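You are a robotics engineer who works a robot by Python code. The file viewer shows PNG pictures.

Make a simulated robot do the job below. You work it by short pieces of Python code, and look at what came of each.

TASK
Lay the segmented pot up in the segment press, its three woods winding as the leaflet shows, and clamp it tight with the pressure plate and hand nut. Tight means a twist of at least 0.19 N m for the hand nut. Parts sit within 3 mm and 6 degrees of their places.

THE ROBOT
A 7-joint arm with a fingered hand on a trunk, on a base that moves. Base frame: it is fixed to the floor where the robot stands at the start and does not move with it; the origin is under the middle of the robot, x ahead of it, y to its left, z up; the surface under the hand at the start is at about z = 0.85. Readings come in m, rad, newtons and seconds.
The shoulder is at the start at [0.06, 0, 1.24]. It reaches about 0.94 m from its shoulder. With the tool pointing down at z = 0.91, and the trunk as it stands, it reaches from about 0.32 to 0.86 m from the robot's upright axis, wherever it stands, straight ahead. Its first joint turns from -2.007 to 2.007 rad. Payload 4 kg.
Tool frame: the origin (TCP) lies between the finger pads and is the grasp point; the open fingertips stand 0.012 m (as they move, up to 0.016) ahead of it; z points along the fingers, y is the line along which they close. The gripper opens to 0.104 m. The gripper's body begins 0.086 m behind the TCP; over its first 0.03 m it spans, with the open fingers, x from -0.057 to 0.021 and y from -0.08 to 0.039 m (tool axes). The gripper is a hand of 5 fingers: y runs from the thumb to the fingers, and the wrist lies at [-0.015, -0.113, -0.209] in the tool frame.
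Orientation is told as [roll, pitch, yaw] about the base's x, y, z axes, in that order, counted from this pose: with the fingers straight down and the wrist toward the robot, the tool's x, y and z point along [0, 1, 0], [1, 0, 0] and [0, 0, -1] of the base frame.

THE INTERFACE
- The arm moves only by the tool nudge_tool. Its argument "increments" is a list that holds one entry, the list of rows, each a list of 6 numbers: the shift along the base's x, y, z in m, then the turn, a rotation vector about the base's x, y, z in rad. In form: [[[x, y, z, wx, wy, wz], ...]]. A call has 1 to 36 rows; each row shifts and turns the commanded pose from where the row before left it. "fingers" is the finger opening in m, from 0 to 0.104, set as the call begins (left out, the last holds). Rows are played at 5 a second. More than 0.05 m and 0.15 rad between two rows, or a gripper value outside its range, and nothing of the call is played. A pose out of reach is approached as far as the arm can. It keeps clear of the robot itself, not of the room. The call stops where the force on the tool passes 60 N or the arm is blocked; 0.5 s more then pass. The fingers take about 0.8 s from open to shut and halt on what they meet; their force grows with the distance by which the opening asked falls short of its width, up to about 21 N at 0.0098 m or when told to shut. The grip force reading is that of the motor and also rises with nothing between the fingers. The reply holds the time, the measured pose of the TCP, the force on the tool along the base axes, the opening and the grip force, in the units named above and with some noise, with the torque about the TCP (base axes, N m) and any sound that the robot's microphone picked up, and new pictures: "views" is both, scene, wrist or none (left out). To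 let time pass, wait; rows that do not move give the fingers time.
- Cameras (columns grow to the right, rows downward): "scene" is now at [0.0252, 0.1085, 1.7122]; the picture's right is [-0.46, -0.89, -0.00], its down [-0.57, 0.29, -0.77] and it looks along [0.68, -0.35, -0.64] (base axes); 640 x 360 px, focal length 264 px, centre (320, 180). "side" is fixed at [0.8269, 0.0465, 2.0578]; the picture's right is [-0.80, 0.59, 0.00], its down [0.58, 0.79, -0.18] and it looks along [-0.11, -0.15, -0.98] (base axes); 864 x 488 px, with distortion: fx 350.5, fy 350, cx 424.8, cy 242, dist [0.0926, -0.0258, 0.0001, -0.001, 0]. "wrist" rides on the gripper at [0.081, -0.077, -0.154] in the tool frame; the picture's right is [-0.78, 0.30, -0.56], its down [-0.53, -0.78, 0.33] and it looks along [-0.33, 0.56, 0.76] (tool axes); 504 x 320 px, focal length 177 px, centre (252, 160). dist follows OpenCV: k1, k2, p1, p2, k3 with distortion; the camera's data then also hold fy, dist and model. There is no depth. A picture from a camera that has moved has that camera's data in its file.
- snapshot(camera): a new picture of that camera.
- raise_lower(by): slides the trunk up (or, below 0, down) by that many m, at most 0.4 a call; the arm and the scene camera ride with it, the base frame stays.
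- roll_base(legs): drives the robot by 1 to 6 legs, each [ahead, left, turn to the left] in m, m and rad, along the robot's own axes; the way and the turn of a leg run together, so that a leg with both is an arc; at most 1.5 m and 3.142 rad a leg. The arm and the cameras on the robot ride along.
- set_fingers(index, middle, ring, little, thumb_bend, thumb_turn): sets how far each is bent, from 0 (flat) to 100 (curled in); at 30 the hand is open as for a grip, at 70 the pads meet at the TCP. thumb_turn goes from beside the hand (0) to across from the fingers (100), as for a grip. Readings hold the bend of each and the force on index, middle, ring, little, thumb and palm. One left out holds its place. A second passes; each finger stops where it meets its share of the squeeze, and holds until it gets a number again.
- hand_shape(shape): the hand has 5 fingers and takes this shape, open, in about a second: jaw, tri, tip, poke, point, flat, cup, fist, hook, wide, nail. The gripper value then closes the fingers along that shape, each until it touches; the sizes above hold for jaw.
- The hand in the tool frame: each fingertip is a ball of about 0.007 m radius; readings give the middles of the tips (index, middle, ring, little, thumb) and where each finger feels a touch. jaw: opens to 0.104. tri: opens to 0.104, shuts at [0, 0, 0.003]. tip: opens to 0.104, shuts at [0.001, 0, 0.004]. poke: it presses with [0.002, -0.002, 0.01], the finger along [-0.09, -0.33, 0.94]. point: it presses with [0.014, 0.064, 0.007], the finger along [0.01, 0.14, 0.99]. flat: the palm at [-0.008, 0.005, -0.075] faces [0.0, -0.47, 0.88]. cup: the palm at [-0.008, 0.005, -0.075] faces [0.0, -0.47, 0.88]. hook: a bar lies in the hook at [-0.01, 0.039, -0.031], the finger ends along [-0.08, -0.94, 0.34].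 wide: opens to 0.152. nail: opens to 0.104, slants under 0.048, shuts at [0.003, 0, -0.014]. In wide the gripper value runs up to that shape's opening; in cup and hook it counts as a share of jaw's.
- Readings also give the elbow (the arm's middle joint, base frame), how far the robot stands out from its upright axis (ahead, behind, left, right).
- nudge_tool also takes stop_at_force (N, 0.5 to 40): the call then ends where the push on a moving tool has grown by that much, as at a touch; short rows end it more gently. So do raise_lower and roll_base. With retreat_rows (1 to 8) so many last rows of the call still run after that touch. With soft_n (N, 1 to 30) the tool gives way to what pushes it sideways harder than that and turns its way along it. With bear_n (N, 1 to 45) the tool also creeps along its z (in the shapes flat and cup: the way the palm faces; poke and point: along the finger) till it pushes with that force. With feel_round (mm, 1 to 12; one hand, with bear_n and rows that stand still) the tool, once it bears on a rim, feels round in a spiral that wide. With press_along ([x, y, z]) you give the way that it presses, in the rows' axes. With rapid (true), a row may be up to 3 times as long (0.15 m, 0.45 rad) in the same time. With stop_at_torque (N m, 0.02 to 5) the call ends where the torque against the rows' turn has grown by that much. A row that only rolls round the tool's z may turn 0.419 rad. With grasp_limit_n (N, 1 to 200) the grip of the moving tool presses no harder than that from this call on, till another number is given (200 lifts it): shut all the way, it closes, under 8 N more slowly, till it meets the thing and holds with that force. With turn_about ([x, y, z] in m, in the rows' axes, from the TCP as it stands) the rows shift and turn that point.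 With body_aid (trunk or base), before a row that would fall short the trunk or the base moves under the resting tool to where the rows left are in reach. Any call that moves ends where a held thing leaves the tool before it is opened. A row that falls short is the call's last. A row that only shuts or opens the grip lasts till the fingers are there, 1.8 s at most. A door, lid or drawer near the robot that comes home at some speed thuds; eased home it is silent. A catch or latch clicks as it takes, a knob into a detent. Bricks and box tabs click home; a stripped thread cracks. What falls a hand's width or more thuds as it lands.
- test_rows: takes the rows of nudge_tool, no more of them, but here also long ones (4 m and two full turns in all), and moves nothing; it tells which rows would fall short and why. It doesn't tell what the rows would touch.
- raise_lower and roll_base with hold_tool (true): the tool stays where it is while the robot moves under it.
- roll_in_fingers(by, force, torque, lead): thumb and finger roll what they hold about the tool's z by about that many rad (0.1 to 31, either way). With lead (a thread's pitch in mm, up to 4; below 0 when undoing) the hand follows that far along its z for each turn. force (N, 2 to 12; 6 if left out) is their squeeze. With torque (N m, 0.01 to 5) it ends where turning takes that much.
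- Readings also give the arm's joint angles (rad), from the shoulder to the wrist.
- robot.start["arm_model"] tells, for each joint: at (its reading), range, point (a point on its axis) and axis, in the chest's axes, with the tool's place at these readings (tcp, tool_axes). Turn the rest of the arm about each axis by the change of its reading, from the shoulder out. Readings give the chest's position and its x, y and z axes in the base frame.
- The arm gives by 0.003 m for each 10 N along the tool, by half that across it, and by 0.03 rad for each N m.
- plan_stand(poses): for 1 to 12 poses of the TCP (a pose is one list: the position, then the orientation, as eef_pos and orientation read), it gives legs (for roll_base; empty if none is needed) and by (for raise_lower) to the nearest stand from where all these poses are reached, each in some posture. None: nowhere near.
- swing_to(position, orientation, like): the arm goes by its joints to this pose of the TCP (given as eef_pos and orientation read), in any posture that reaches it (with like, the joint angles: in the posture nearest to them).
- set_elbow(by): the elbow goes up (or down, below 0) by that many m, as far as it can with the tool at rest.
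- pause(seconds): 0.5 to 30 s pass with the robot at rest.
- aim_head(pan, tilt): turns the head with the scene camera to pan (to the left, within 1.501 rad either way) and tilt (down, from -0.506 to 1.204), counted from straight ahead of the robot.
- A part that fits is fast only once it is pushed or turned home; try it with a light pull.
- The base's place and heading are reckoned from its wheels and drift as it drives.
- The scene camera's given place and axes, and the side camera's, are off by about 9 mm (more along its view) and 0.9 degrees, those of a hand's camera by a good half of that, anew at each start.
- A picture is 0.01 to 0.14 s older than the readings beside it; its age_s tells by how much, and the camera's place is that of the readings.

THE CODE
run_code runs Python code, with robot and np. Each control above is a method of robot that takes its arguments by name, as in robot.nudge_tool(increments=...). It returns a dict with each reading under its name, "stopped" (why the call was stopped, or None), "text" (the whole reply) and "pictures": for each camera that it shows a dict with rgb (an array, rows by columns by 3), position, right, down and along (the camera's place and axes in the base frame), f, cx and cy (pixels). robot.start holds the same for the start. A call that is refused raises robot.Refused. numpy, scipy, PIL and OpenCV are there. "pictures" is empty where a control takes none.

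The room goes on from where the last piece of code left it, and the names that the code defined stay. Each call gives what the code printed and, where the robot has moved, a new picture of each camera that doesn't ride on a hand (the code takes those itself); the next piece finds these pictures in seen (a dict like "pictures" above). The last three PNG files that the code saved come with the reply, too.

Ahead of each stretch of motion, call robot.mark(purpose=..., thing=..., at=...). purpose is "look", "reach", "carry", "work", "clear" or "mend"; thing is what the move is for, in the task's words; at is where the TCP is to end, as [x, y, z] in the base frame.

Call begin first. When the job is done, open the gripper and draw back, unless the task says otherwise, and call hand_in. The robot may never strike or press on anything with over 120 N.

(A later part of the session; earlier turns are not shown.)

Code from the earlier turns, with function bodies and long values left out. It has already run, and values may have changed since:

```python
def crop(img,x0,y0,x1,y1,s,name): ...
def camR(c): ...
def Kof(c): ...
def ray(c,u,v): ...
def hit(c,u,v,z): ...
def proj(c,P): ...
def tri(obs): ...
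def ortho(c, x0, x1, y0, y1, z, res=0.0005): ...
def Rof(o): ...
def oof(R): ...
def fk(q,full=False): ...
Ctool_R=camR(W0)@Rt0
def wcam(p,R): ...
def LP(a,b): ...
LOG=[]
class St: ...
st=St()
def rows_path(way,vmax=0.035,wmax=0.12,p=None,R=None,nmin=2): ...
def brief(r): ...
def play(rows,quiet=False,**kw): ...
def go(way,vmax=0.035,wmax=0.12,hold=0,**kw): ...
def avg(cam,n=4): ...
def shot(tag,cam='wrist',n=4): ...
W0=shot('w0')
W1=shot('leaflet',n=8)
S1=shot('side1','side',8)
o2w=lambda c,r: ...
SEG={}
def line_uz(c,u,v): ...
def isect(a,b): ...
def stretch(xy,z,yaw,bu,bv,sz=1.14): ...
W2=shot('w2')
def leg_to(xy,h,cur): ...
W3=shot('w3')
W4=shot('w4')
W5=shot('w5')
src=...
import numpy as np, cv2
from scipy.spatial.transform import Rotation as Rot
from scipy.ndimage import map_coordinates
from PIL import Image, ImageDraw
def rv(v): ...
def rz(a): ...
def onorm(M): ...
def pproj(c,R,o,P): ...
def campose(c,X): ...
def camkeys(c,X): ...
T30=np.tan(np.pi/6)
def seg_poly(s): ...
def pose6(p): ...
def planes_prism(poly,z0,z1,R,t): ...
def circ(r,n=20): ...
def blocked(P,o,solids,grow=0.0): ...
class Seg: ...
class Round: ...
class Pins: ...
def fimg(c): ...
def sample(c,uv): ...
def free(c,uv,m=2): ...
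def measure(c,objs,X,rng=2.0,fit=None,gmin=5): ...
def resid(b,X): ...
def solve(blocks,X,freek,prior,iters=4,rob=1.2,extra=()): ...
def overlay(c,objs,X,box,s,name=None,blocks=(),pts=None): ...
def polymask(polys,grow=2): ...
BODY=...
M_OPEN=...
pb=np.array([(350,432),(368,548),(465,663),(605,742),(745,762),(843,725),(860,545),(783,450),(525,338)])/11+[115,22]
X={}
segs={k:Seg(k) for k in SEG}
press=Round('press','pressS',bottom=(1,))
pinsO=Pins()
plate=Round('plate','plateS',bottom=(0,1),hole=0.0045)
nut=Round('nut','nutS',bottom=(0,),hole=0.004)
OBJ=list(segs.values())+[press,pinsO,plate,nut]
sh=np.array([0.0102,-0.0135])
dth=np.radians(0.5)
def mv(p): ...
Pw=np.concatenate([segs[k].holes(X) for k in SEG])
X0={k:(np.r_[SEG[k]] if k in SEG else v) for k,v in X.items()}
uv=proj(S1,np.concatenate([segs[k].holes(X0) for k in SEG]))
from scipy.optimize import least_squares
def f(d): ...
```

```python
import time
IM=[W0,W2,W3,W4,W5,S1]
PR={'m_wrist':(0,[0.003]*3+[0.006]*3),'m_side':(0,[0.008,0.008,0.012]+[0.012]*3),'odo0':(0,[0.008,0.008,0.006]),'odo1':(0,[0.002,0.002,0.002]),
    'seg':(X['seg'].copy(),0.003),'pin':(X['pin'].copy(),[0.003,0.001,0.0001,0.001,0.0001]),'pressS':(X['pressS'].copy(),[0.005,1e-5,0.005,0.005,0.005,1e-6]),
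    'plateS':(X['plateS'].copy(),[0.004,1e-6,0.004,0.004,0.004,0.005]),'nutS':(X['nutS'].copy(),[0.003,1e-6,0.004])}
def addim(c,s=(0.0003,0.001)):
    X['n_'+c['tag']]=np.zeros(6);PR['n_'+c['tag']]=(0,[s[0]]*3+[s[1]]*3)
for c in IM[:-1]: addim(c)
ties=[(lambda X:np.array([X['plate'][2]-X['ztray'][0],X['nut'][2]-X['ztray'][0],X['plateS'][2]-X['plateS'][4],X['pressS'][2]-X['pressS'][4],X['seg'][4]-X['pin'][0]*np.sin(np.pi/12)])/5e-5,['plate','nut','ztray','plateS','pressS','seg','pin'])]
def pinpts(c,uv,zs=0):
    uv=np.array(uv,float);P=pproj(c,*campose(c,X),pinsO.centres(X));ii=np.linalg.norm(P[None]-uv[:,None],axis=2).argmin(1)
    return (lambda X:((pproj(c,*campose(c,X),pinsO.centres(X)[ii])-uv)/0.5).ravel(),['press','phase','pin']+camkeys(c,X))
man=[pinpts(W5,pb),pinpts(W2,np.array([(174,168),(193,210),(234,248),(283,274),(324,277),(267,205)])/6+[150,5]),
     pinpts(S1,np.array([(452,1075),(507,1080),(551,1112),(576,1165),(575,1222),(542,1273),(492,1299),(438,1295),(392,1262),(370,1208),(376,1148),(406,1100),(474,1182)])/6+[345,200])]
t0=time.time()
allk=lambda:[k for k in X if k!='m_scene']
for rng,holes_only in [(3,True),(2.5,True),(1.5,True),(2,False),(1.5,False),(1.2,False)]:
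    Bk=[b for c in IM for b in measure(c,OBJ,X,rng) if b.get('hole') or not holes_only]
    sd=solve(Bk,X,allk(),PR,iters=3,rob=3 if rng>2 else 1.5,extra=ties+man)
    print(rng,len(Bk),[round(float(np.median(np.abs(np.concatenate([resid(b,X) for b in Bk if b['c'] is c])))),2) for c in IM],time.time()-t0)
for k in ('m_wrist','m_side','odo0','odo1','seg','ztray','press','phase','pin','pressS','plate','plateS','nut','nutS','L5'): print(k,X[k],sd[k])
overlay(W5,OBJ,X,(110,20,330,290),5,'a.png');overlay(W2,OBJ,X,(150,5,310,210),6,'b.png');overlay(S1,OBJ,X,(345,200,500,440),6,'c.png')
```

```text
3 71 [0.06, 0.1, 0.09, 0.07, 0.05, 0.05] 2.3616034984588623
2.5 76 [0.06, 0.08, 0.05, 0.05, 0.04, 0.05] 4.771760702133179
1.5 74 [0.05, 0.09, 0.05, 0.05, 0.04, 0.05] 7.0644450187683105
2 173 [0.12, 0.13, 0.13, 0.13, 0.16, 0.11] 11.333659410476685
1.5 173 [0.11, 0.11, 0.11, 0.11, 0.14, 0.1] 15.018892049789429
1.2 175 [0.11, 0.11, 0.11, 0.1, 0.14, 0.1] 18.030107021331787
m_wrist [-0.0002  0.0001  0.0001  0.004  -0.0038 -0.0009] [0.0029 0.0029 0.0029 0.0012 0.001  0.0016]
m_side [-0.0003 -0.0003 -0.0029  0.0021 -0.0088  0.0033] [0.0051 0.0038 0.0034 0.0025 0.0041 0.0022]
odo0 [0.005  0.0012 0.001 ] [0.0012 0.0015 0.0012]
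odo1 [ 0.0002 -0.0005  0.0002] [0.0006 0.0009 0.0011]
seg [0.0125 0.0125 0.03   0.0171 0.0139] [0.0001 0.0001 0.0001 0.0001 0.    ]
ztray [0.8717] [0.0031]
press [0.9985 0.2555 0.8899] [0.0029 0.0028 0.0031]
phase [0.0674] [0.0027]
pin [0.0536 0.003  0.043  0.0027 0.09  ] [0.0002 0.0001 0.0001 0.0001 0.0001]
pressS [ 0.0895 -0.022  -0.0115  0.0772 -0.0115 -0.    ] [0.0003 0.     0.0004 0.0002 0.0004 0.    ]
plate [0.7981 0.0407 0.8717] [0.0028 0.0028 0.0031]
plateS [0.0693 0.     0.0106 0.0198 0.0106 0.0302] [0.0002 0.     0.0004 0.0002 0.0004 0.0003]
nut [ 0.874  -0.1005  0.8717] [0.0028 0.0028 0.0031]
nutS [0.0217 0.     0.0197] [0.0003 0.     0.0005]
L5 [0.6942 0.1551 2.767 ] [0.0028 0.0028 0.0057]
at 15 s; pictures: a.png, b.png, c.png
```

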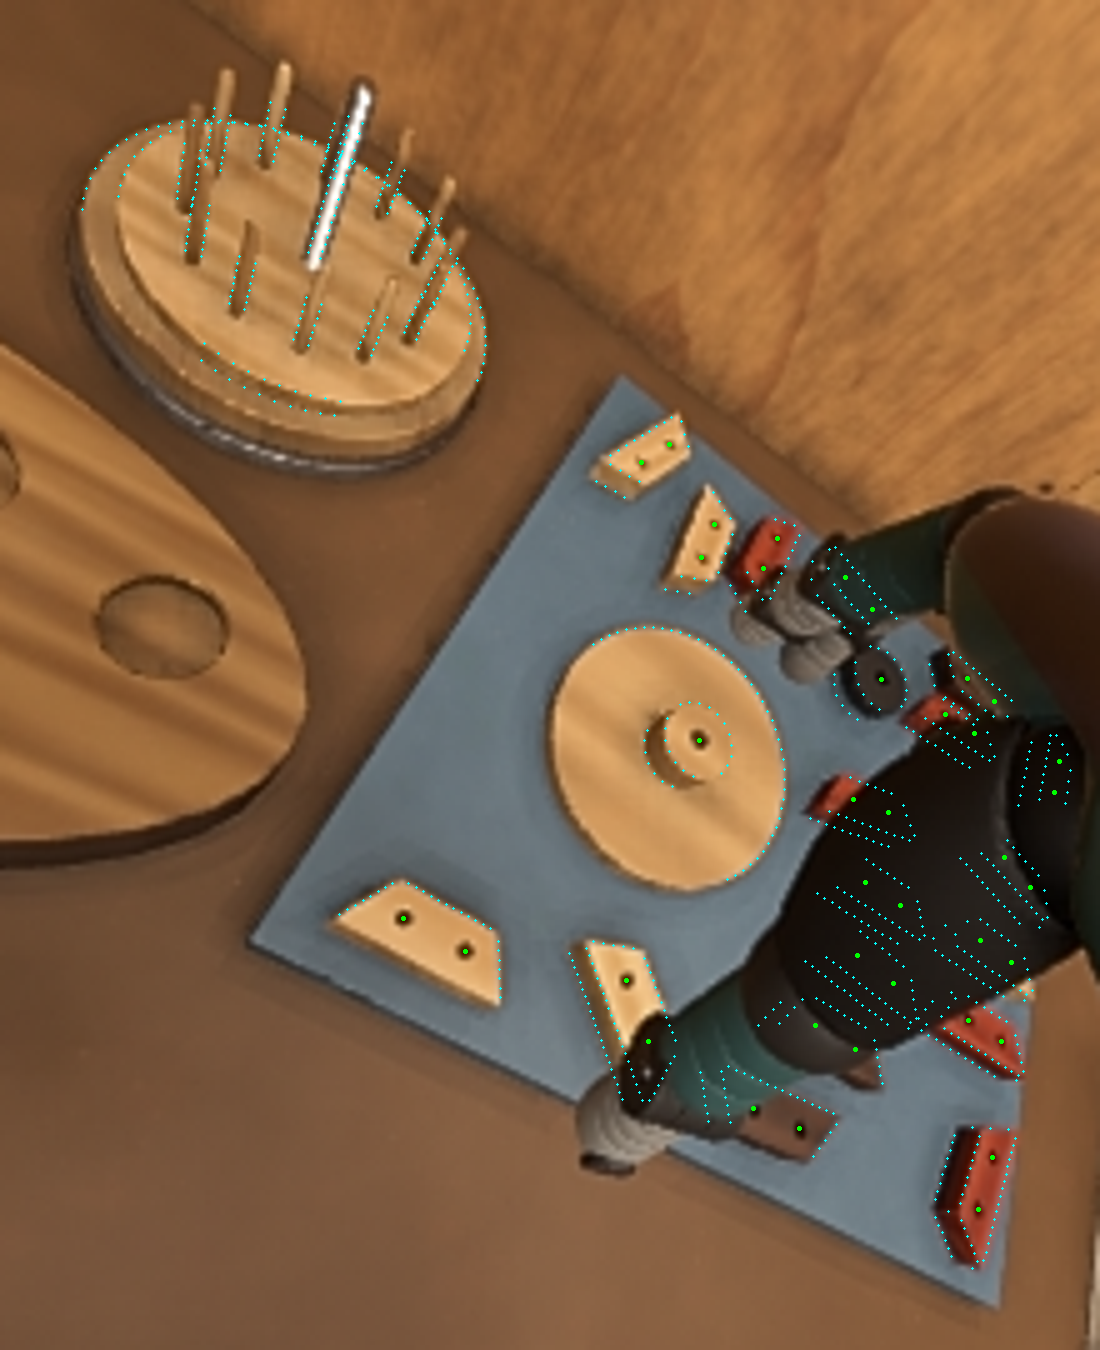

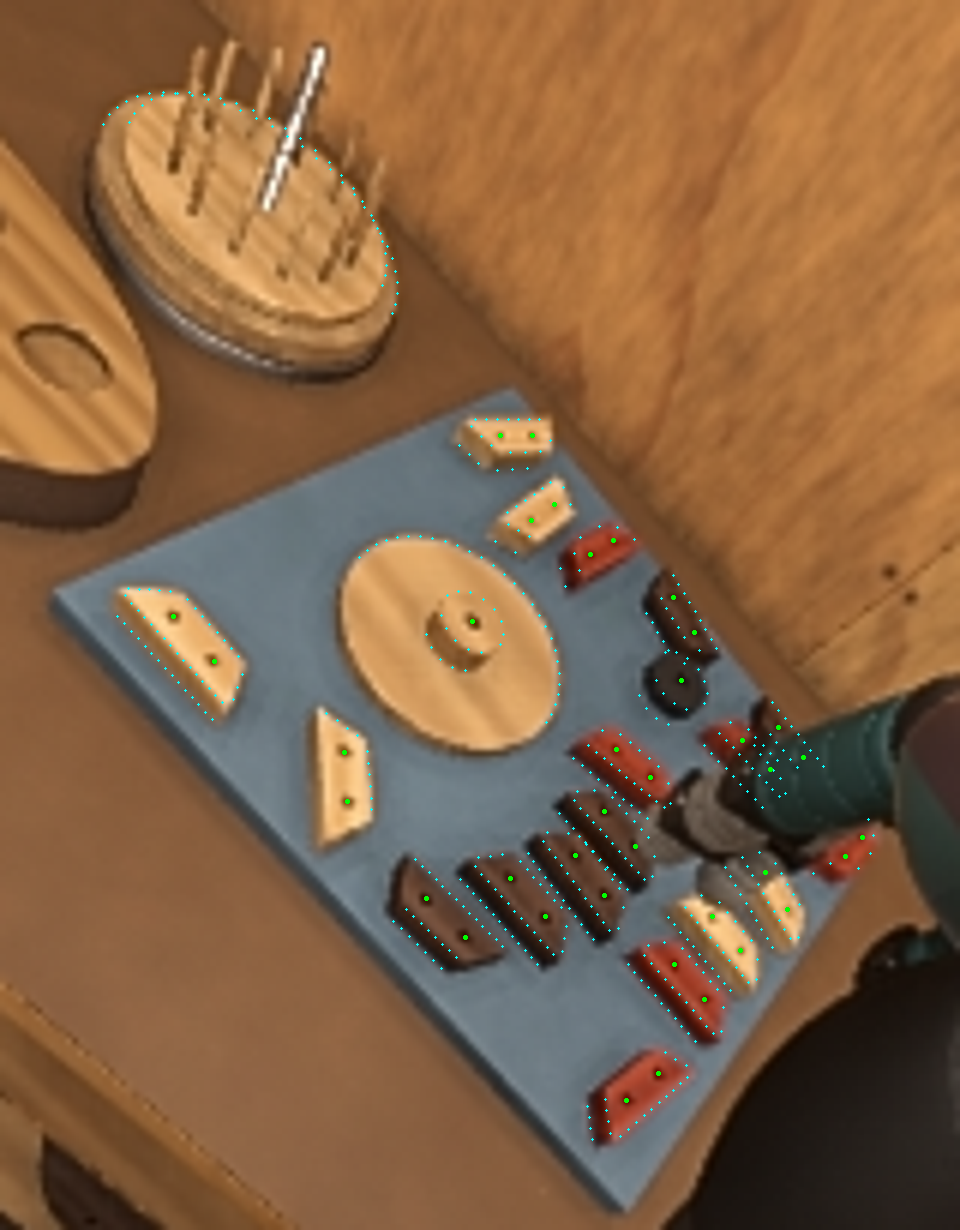

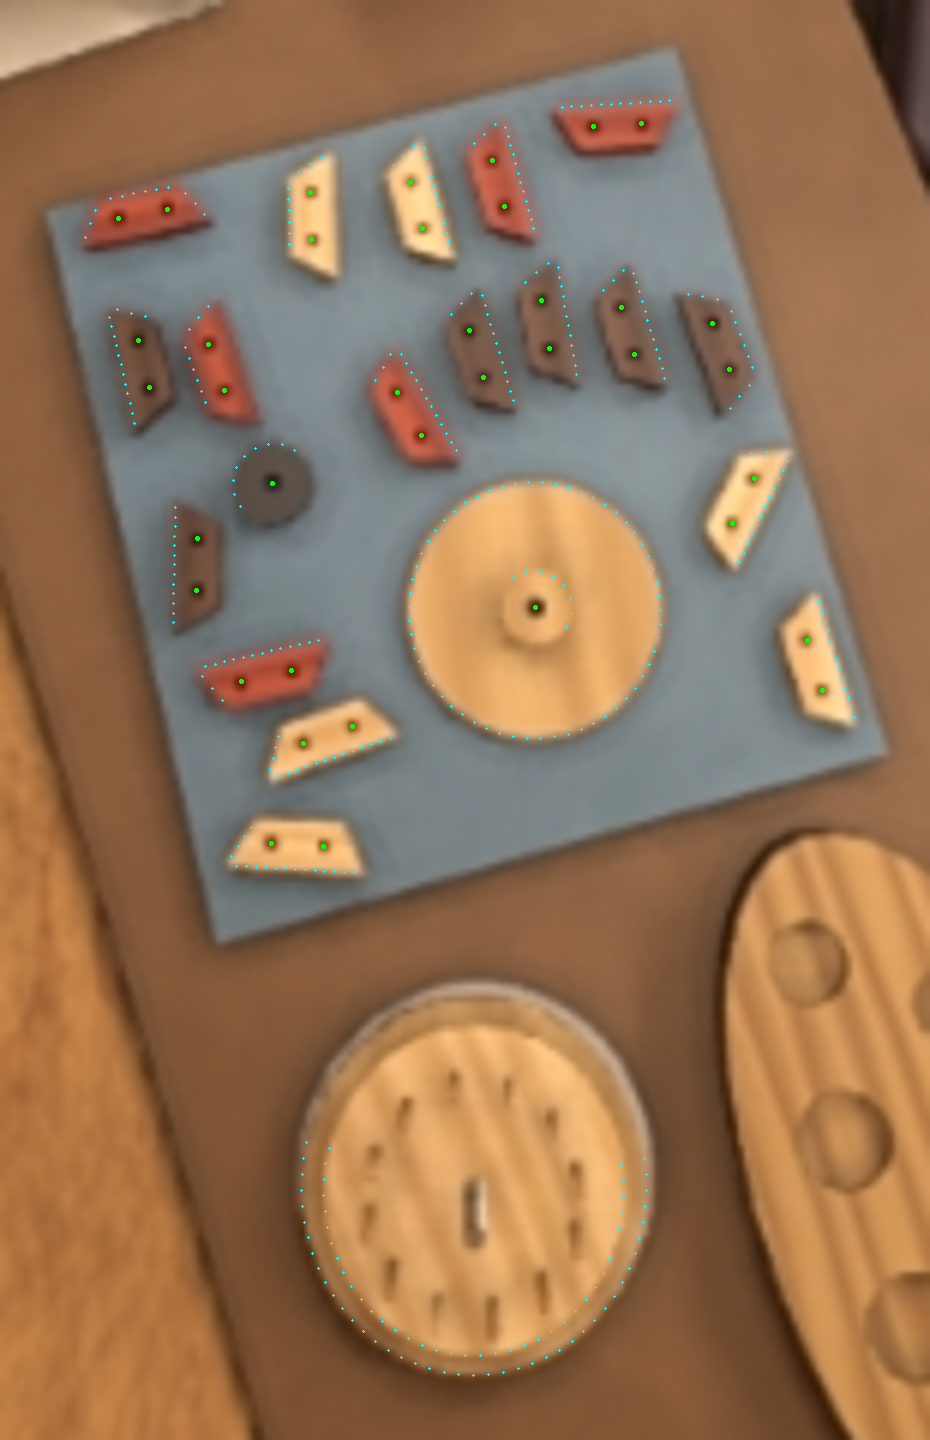

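```python
EXp=np.array([0.0805,-0.0766,-0.154])
EXR=Rot.from_matrix([onorm(camR(c)@Rof(c['rd']['orientation'])) for c in (W0,W1,W2,W5)]).mean().as_matrix()
def toolpose(c):
    R=onorm(camR(c)).T@EXR;return R,np.array(c['position'])-R@EXp
def tips(c):
    R,p=Rof(c['rd']['orientation']),np.array(c['rd']['eef_pos']);return np.array(c['rd']['fingertips'])@R.T+p
def Ry(y): return Rof([0,0,y])
X['pin'][2]=0.051;X['pin'][4]=0.105;PR['pin'][0][2]=0.051;PR['pin'][0][4]=0.105
s=X['L5'];yaw=s[2]-np.pi
robot.mark(purpose='reach',thing='light segment',at=[float(s[0]),float(s[1]),0.88])
r=go([(np.array([s[0],s[1],0.925]),Ry(yaw))],fingers=0.042,hold=1);print(r['fingertips'],r['bend'],r['joint angles'])
W6=shot('w6')
def showtips(c,im,box,s):
    d=ImageDraw.Draw(im);R,o=campose(c,X);T=tips(c)
    for t,uv in zip(T,pproj(c,R,o,T)):
        rr=0.007*c['f']/((t-o)@R[2])*s;u,v=(uv-box[:2])*s;d.ellipse([u-rr,v-rr,u+rr,v+rr],outline=(255,255,0))
    return im
box=(180,110,340,270);showtips(W6,overlay(W6,OBJ,X,box,7),box,7).save('a.png');showtips(W5,overlay(W5,[],X,box,7),box,7).save('b.png')
crop(W6['rgb'],0,0,504,320,3,'c.png')
```

```text
t 17.6 pos [0.6958, 0.1568, 0.923] ori [0.001, 0.003, -0.369] F [0.0, -0.3, -0.4] T [0.02, -0.04, -0.01] w 0.0425 gf 0.1 ff [0.0, 0.0, 0.0, 0.2, 0.1, 0.0] stop None
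[[0.0085, 0.0282, 0.0046], [-0.0093, 0.028, 0.0041], [-0.0252, -0.0071, -0.0548], [-0.0364, -0.0079, -0.0616], [-0.0002, -0.0297, 0.003]] [54.0, 54.0, 95.0, 96.0, 52.0, 100.0] [0.672, 0.572, 0.841, 2.374, -2.215, 0.541, 2.157]
at 18 s; pictures: scene, side, a.png, b.png, c.png
```

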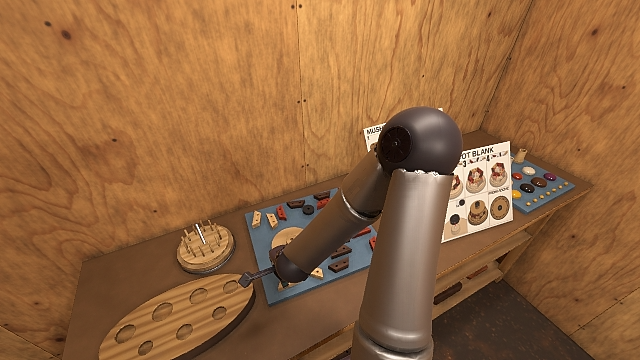

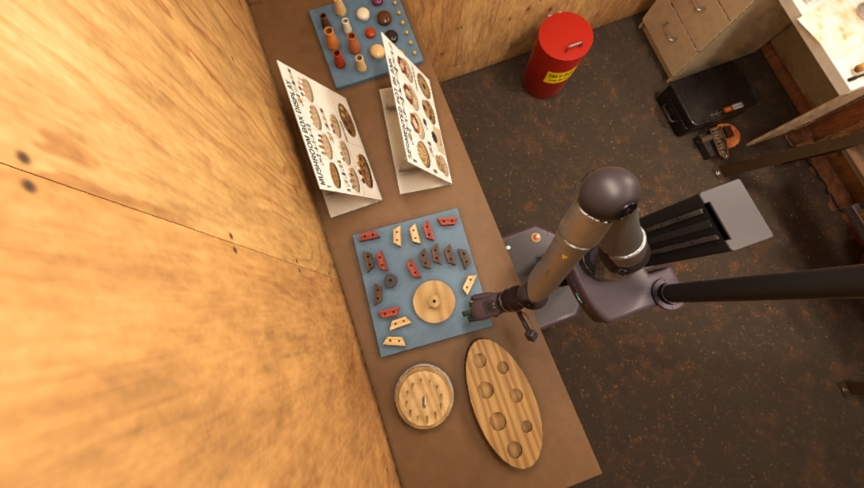

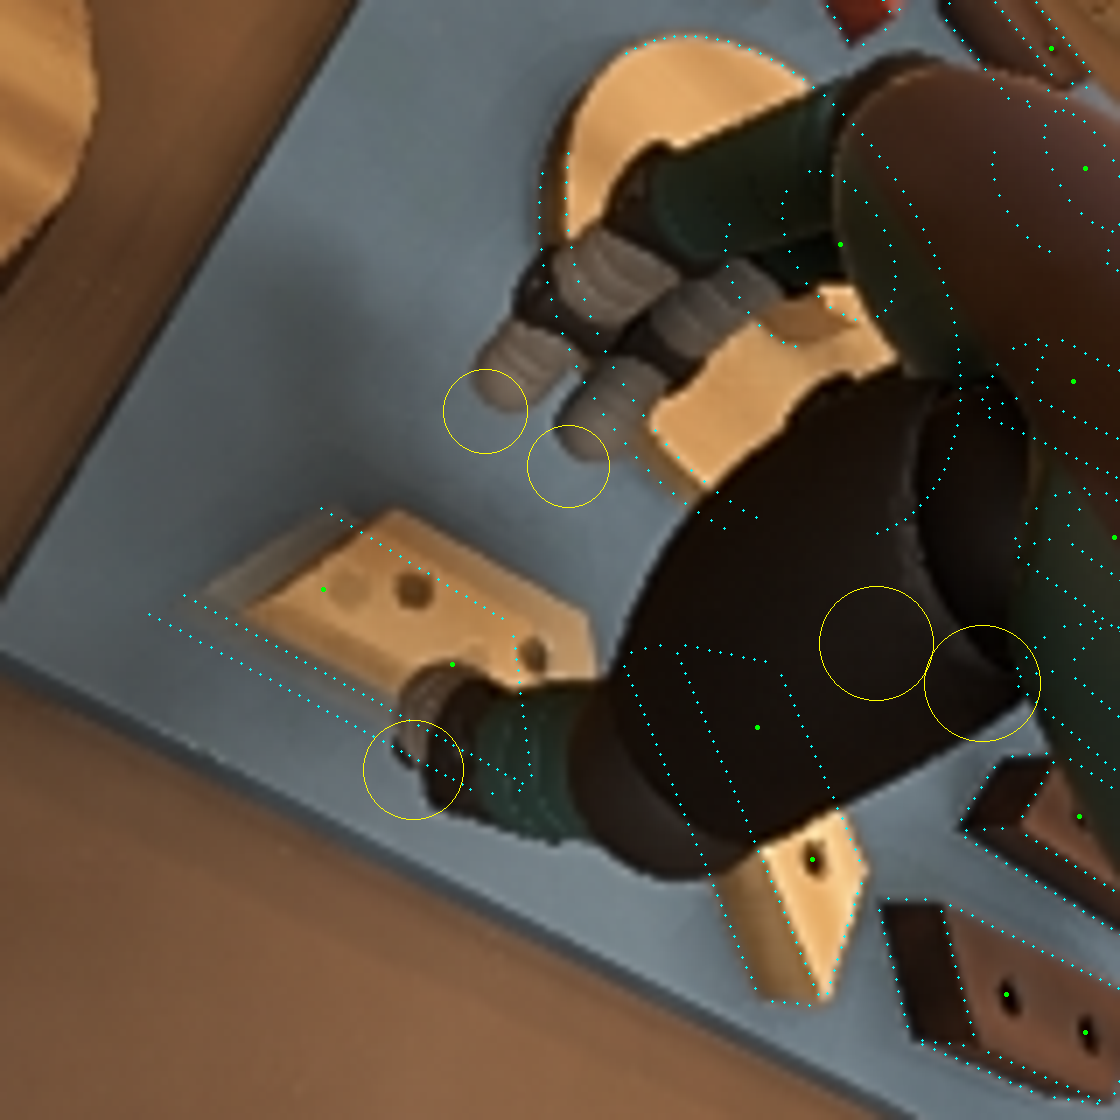

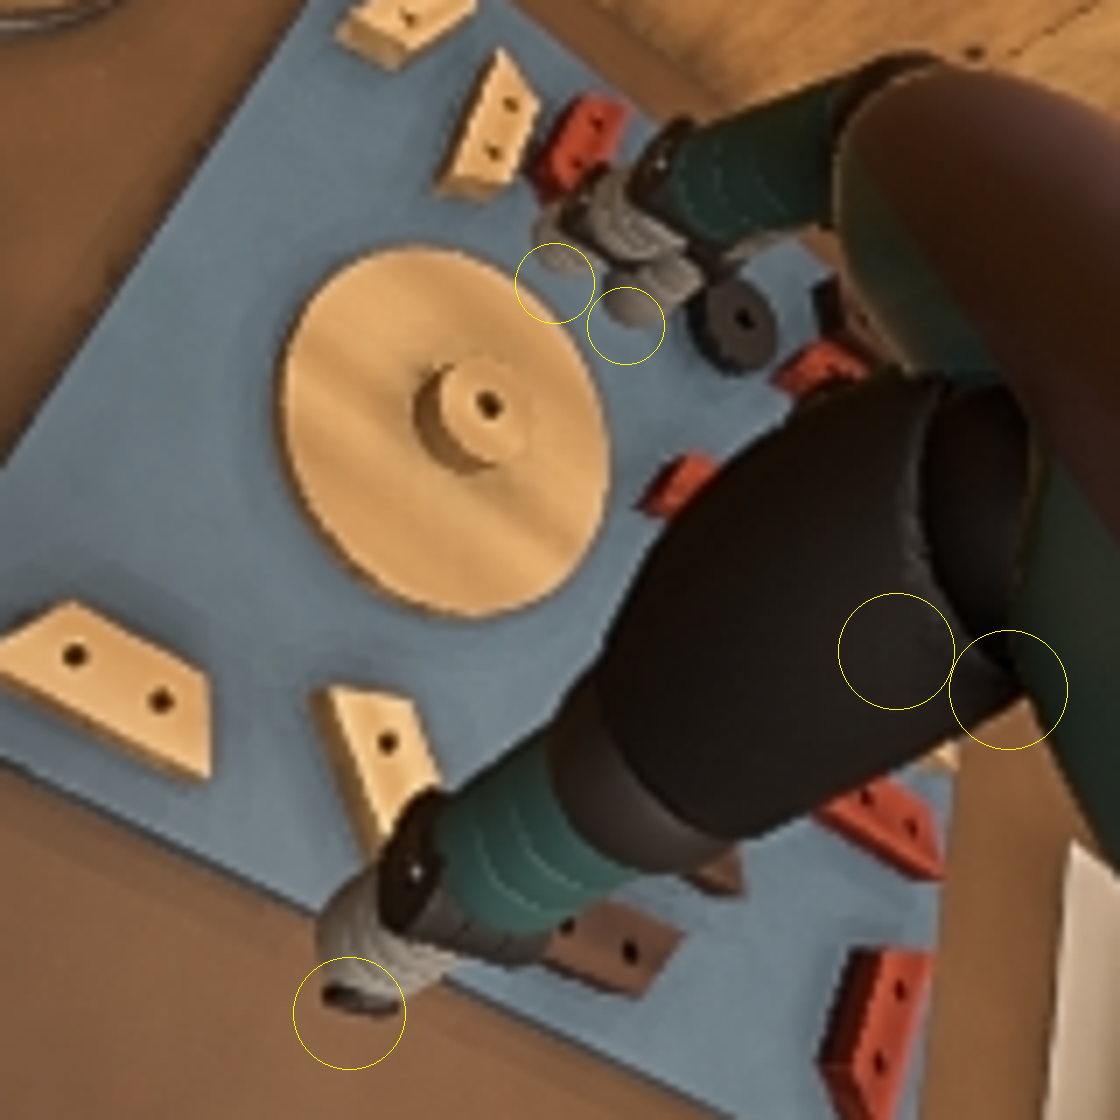

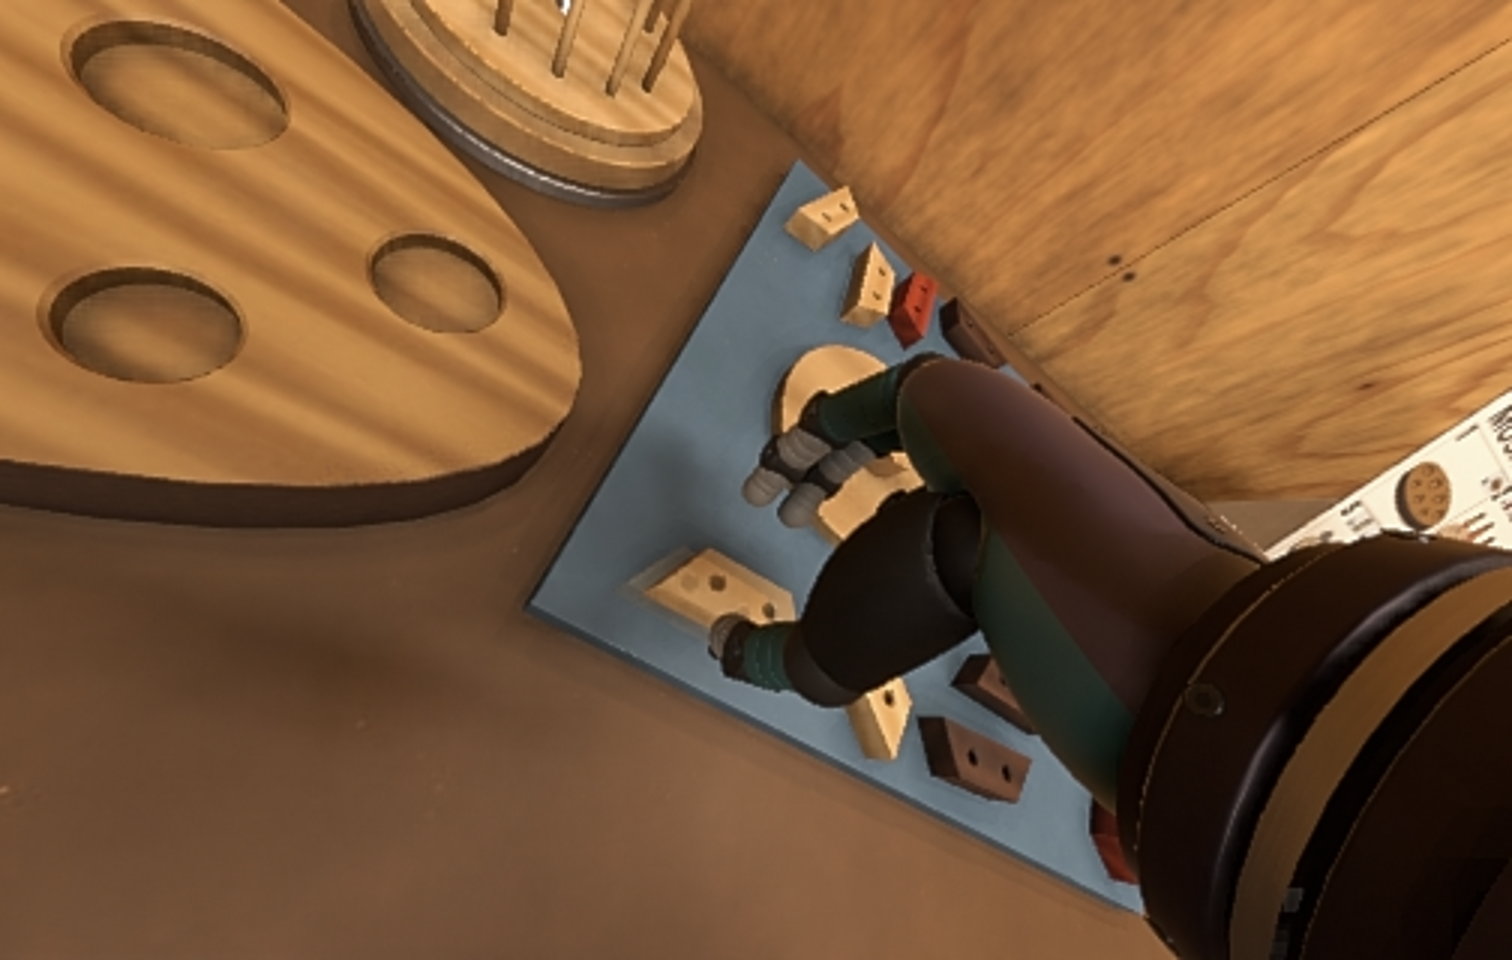

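```python
print(st.r['text'])
ps=[robot.snapshot(camera='wrist')['pictures']['wrist'] for i in range(4)]
print([(p['age_s'],p['position']) for p in ps])
Image.fromarray(np.concatenate([np.concatenate([p['rgb'][150:250,180:320] for p in ps[i:i+2]],1) for i in (0,2)],0)).resize((1400,1000),Image.BICUBIC).save('a.png')
S6=shot('s6','side');overlay(S6,OBJ,X,(440,260,540,360),10,'b.png')
```

```text
t: 17.6
eef_pos: [0.6958, 0.1568, 0.923]
orientation: [0.001, 0.003, -0.369]
contact_force: [0.0, -0.3, -0.4]
torque: [0.02, -0.04, -0.01]
gripper_width: 0.0425
gripper_force: 0.1
shape: tri
bend: [54.0, 54.0, 95.0, 96.0, 52.0, 100.0]
finger forces: [0.0, 0.0, 0.0, 0.2, 0.1, 0.0]
fingertips: [[0.0085, 0.0282, 0.0046], [-0.0093, 0.028, 0.0041], [-0.0252, -0.0071, -0.0548], [-0.0364, -0.0079, -0.0616], [-0.0002, -0.0297, 0.003]]
joint angles: [0.672, 0.572, 0.841, 2.374, -2.215, 0.541, 2.157]
elbow: [0.4344, 0.0807, 1.4346]
joints allow a turn about the tool's z of: [3.84, -6.109]
trunk travel left (down, up): [-0.72, 0.27]
robot x, y, heading: [0.2654, 0.2512, -0.282]
stands out: [0.5, 0.276, 0.276, 0.276]
chest position: [0.2697, 0.2507, 1.139]
chest axes: [[0.9595, -0.2817, -0.0011], [0.2817, 0.9595, -0.0003], [0.0011, 0.0, 1.0]]
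head pan, tilt: [-0.476, 0.696]
[(0.103, array([0.6527, 0.2582, 1.0802])), (0.103, array([0.6527, 0.2582, 1.0802])), (0.103, array([0.6527, 0.2582, 1.0802])), (0.103, array([0.6527, 0.2582, 1.0802]))]
at 18 s; pictures: a.png, b.png
```

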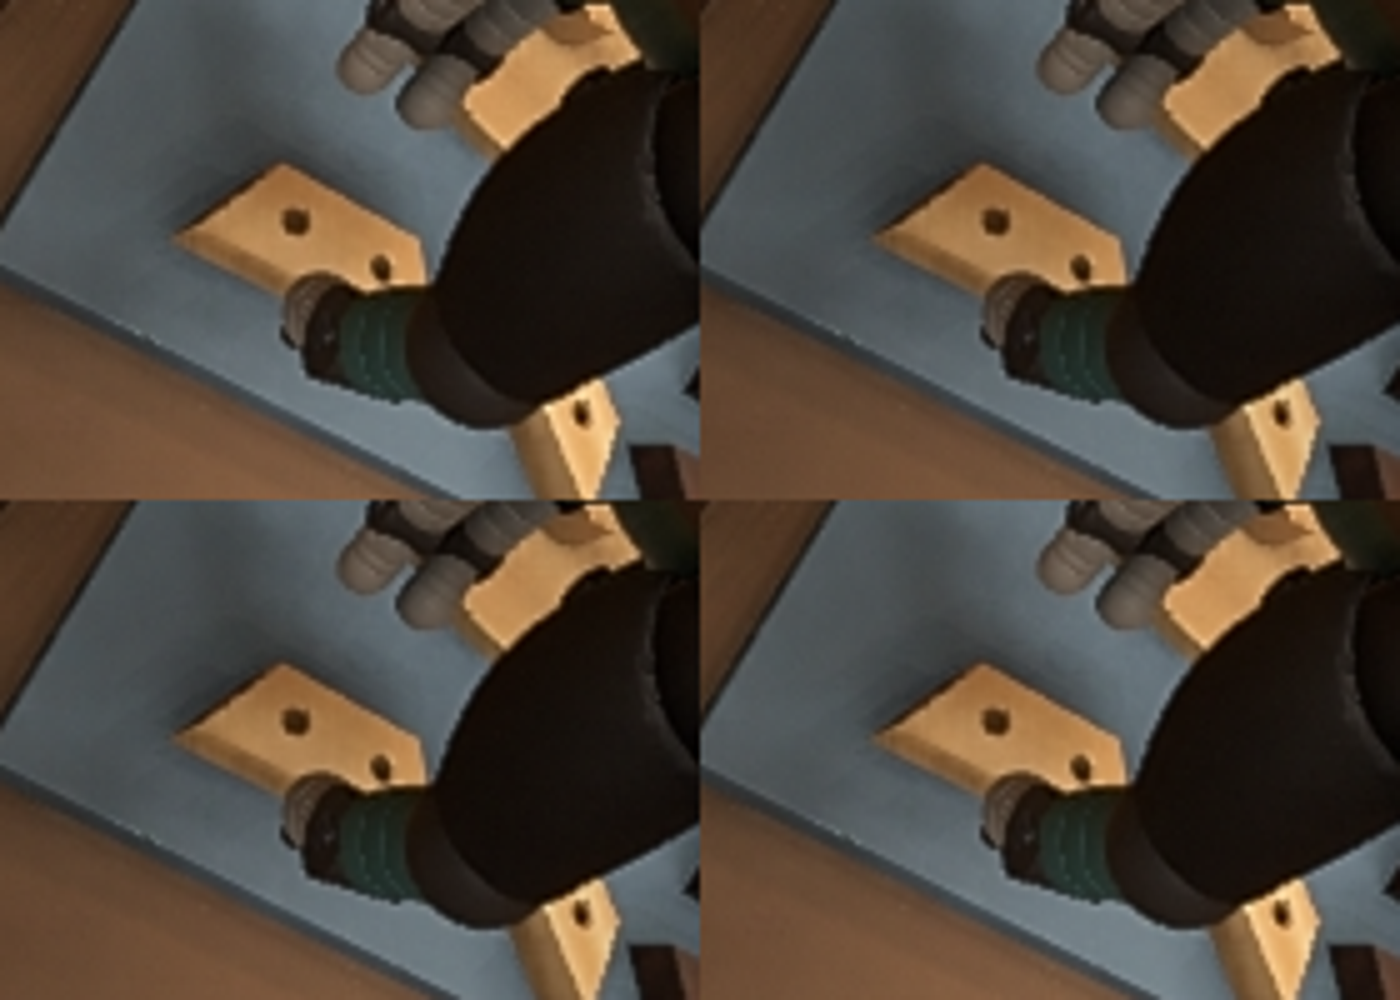

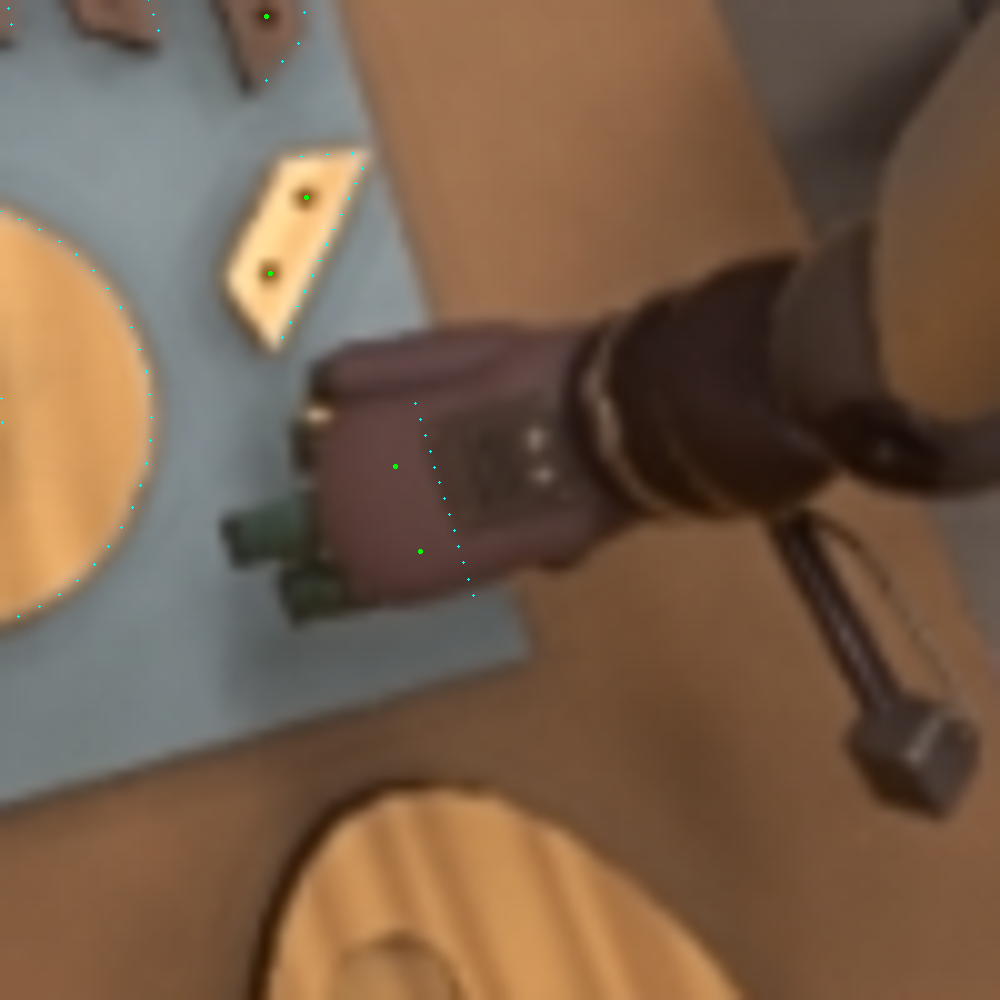

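```python
LOG.pop([i for i,c in enumerate(LOG) if c is W6][0]);W6=shot('w6')
M_42=polymask([BODY,[(300,121),(268,131),(255,148),(247,162),(250,169),(258,168),(259,175),(267,177),(272,170),(290,156),(300,153),(310,160)],[(324,165),(297,162),(272,190),(266,206),(242,203),(235,212),(236,220),(250,229),(275,237),(324,210)]])
W6['mask']=M_42
Rc,oc=campose(W6,X)
def hitX(c,u,v,z):
    R,o=campose(c,X);r=R.T@np.array([(u-c['cx'])/c['f'],(v-c['cy'])/c['f'],1]);return o+r*(z-o[2])/r[2]
zt=X['ztray'][0]+X['seg'][3]
hs=[hitX(W6,180+a/5,150+b/5,zt) for a,b in [(296,221),(381,266),(181,237),(283,163),(418,240)]];print(np.array(hs),np.linalg.norm(hs[0]-hs[1]));print(segs['L5'].holes(X))
L5old=X['L5'].copy()
m=(hs[0]+hs[1])/2;d=hs[0]-hs[1]
X['L5b']=np.array([m[0],m[1],X['ztray'][0],np.arctan2(d[1],d[0])+np.pi/2,0,0]);ob=Seg('L5','L5b');O2=[o for o in OBJ if o.name!='L5']+[ob]
for rng in (3,2,1.5,1.2):
    Bk=measure(W6,O2,X,rng,fit=['L5']);sd=solve(Bk,X,['L5b'],{'L5b':(X['L5b'].copy(),[0.02,0.02,0.02,0.3,0.3,0.3])},rob=2)
    print(X['L5b'],sd['L5b'],np.median(np.abs(np.concatenate([resid(b,X) for b in Bk]))))
overlay(W6,O2,X,(190,160,290,240),12,'a.png',Bk)
```

```text
[[0.7015 0.1504 0.8888]
 [0.6929 0.1247 0.8888]
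 [0.6941 0.1804 0.8888]
 [0.7157 0.1547 0.8888]
 [0.7011 0.1124 0.8888]] 0.027108053489457072
[[0.6993 0.1681 0.8888]
 [0.6891 0.1422 0.8888]]
[0.6962 0.1384 0.8729 2.8166 0.0193 0.0085] [0.0005 0.0013 0.0017 0.0115 0.0208 0.016 ] 0.056245842527217926
[0.6962 0.1384 0.873  2.818  0.0205 0.0101] [0.0005 0.0012 0.0017 0.0117 0.0208 0.016 ] 0.04942445605480359
[0.6962 0.1384 0.873  2.8179 0.0206 0.0099] [0.0005 0.0012 0.0017 0.0117 0.0208 0.016 ] 0.05204584838606134
[0.6962 0.1384 0.873  2.8177 0.02   0.0103] [0.0005 0.0012 0.0017 0.0117 0.0208 0.016 ] 0.05454159524931063
at 18 s; pictures: a.png
```

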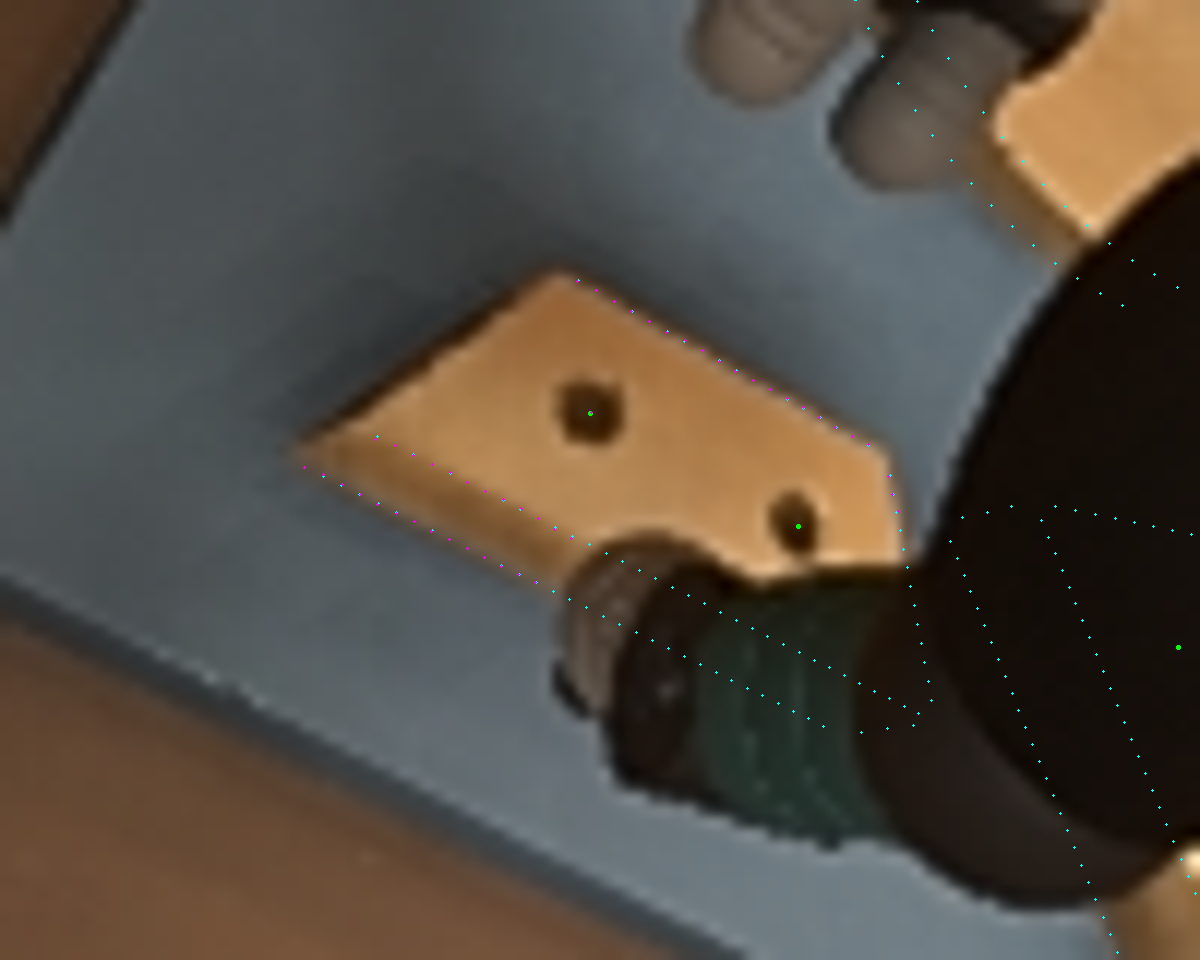

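```python
X['L5']=X.pop('L5b')[[0,1,3]]; X['L5old']=L5old
EXp=np.array([0.081,-0.077,-0.154])
def tips(c):
    R,p=toolpose(c);return np.array(c['rd']['fingertips'])@R.T+p
ims=[]
for c,box in [(W6,(238,150,278,190)),(W5,(248,132,288,172)),(W6,(225,195,265,235)),(W5,(215,225,255,265))]:
    c2=dict(c);c2['rgb']=(255*(c['rgb']/255.)**0.6).astype(np.uint8)
    ims.append(np.array(showtips(c,overlay(c2,[],X,box,15),box,15)))
Image.fromarray(np.concatenate([np.concatenate(ims[:2],1),np.concatenate(ims[2:],1)],0)).save('a.png')
for c in (W5,W6): print(pproj(c,*campose(c,X),tips(c)),toolpose(c)[1],c['cmd'][0],oof(toolpose(c)[0]),oof(c['cmd'][1]))
```

```text
[[260.2082 150.4962]
 [270.2823 156.5623]
 [309.5335 202.8476]
 [325.4885 208.2879]
 [231.6752 254.6101]] [0.6809 0.1595 1.0913] [0.6808 0.1608 1.0909] [-0.0034 -0.0032 -0.3576] [-0.003 -0.004 -0.36 ]
[[252.2203 169.1343]
 [264.1232 176.978 ]
 [309.7036 202.6077]
 [325.1318 208.3842]
 [242.371  220.8962]] [0.6948 0.1549 0.9261] [0.6942 0.1551 0.925 ] [-0.0016  0.0033 -0.368 ] [ 0.      0.     -0.3746]
at 18 s; pictures: a.png
```

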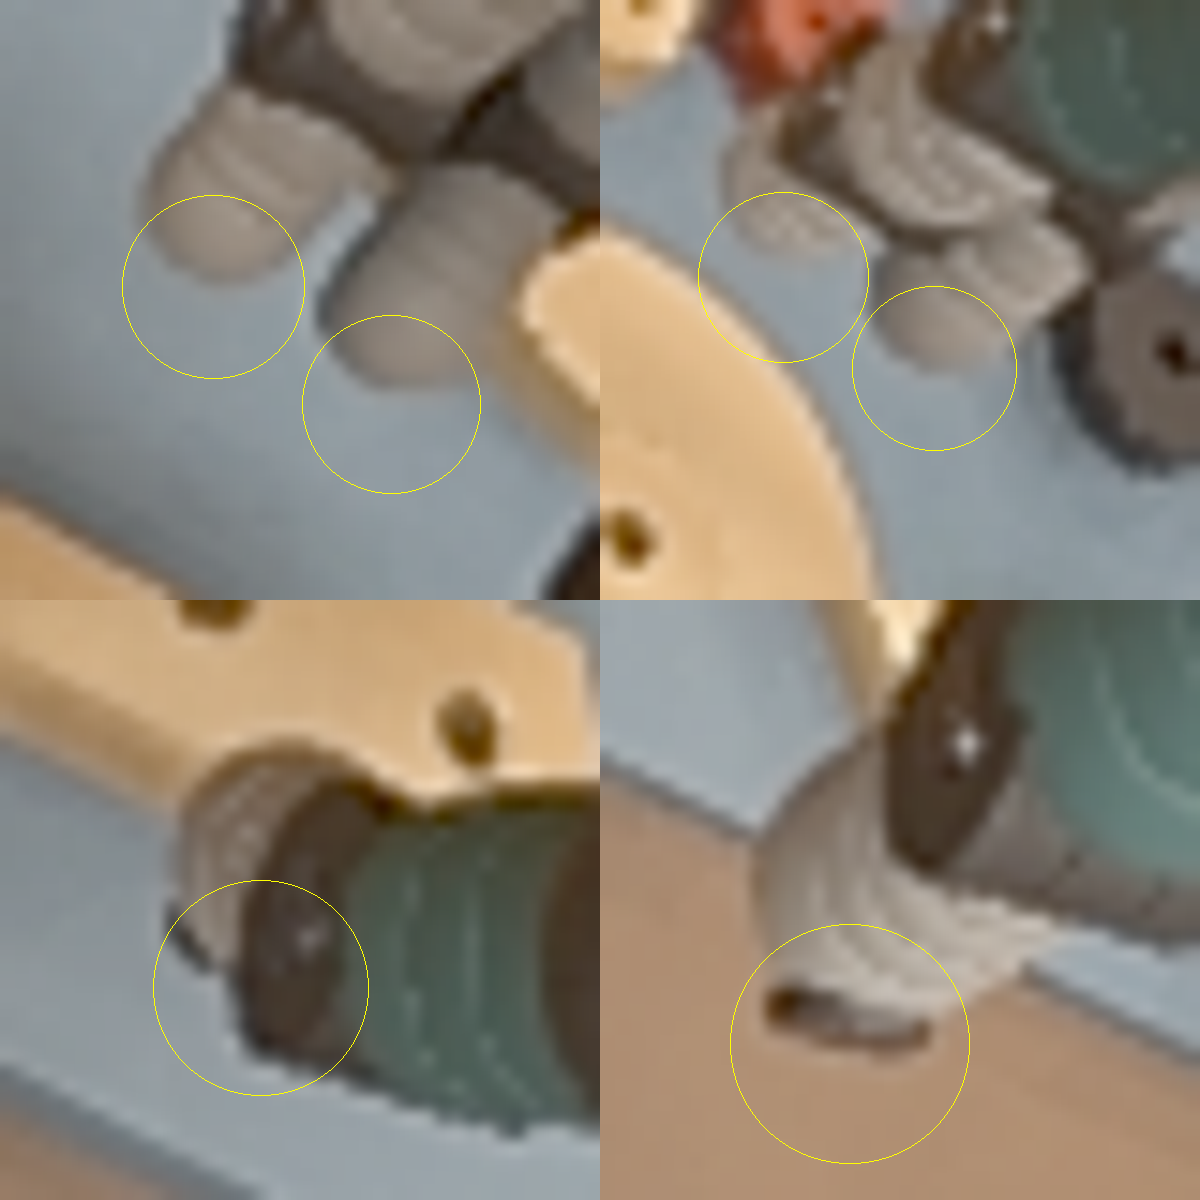

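```python
def tipobs(c,uv,sig=0.7):
    T=tips(c)[[0,1,4]];uv=np.array(uv);Xn=lambda X:{'m_wrist':X['m_wrist']}
    return (lambda X:((pproj(c,*campose(c,Xn(X)),T)-uv)/np.array([[sig],[sig],[2*sig]])).ravel(),['m_wrist'])
tipo=[tipobs(W6,[(253.2,163.0),(265.0,170.1),(243.8,211.5)]),tipobs(W5,[(261.5,143.9),(271.5,151.5),(233.1,244.7)])]
PR['m_wrist']=(0,[0.005]*3+[0.008]*3)
OLD=[o for o in OBJ if o.name!='L5']+[Seg('L5','L5old')]
for c in IM: c['objs']=OLD
W6['objs']=list(OBJ);addim(W6);IM.append(W6)
def bundle(rngs=(1.5,1.2),ims=None,extra=None):
    global Bk,sd
    for rng in rngs:
        Bk=[b for c in (ims or IM) for b in measure(c,c['objs'],X,rng)]
        sd=solve(Bk,X,allk(),PR,iters=3,rob=1.5,extra=ties+tipo+(man if extra is None else extra))
    print('med',{c['tag']:round(float(np.median(np.abs(np.concatenate([resid(b,X) for b in Bk if b['c'] is c])))),2) for c in (ims or IM)})
def rep(ks=('m_wrist','seg','ztray','press','phase','pin','pressS')):
    for k in ks: print(k,X[k],sd.get(k))
bundle((2,1.5,1.2));rep();rep(('L5','odo0','m_side'))
print([X['n_'+c['tag']] for c in IM if c['cam']=='wrist']);print([f(X) for f,k in tipo])
overlay(W6,OBJ,X,(110,0,370,290),4,'a.png')
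```

```text
med {'w0': 0.1, 'w2': 0.12, 'w3': 0.12, 'w4': 0.11, 'w5': 0.14, 'side1': 0.1, 'w6': 0.13}
m_wrist [-0.0015  0.0076 -0.0019  0.0045 -0.0038 -0.0014] [0.0004 0.0005 0.0019 0.0011 0.0009 0.0015]
seg [0.0125 0.0124 0.0298 0.0175 0.0139] [0.0001 0.0001 0.0001 0.0001 0.    ]
ztray [0.87] [0.0016]
press [0.9901 0.256  0.8885] [0.001  0.0012 0.0016]
phase [0.0687] [0.0023]
pin [0.0535 0.003  0.051  0.0027 0.105 ] [0.0001 0.     0.0001 0.0001 0.0001]
pressS [ 0.0893 -0.022  -0.0107  0.0772 -0.0107 -0.    ] [0.0002 0.     0.0001 0.0002 0.0002 0.    ]
L5 [0.6892 0.1379 2.8137] [0.0008 0.0012 0.0071]
odo0 [0.005  0.0029 0.002 ] [0.0008 0.0012 0.0011]
m_side [ 0.0043 -0.0021 -0.0001  0.0036 -0.0075  0.0013] [0.0046 0.0028 0.0021 0.0024 0.0038 0.0021]
[array([-0.    , -0.    , -0.    , -0.0001, -0.0001, -0.0004]), array([ 0.0001, -0.    , -0.    ,  0.0012, -0.    ,  0.0011]), array([-0.0001,  0.0001,  0.0001, -0.0004, -0.0004, -0.0004]), array([ 0.    ,  0.0002, -0.0002, -0.0009, -0.0005, -0.0009]), array([ 0.0001, -0.0001,  0.    ,  0.0002,  0.0005, -0.0002]), array([-0.0001, -0.0001,  0.0001,  0.0001,  0.0005,  0.0008])]
[array([ 0.1687, -0.5202,  0.1132,  0.6855, -0.0384,  0.8335]), array([-0.2483,  0.7962, -0.3191, -1.1848,  0.2855,  0.0469])]
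at 18 s; pictures: a.png
```

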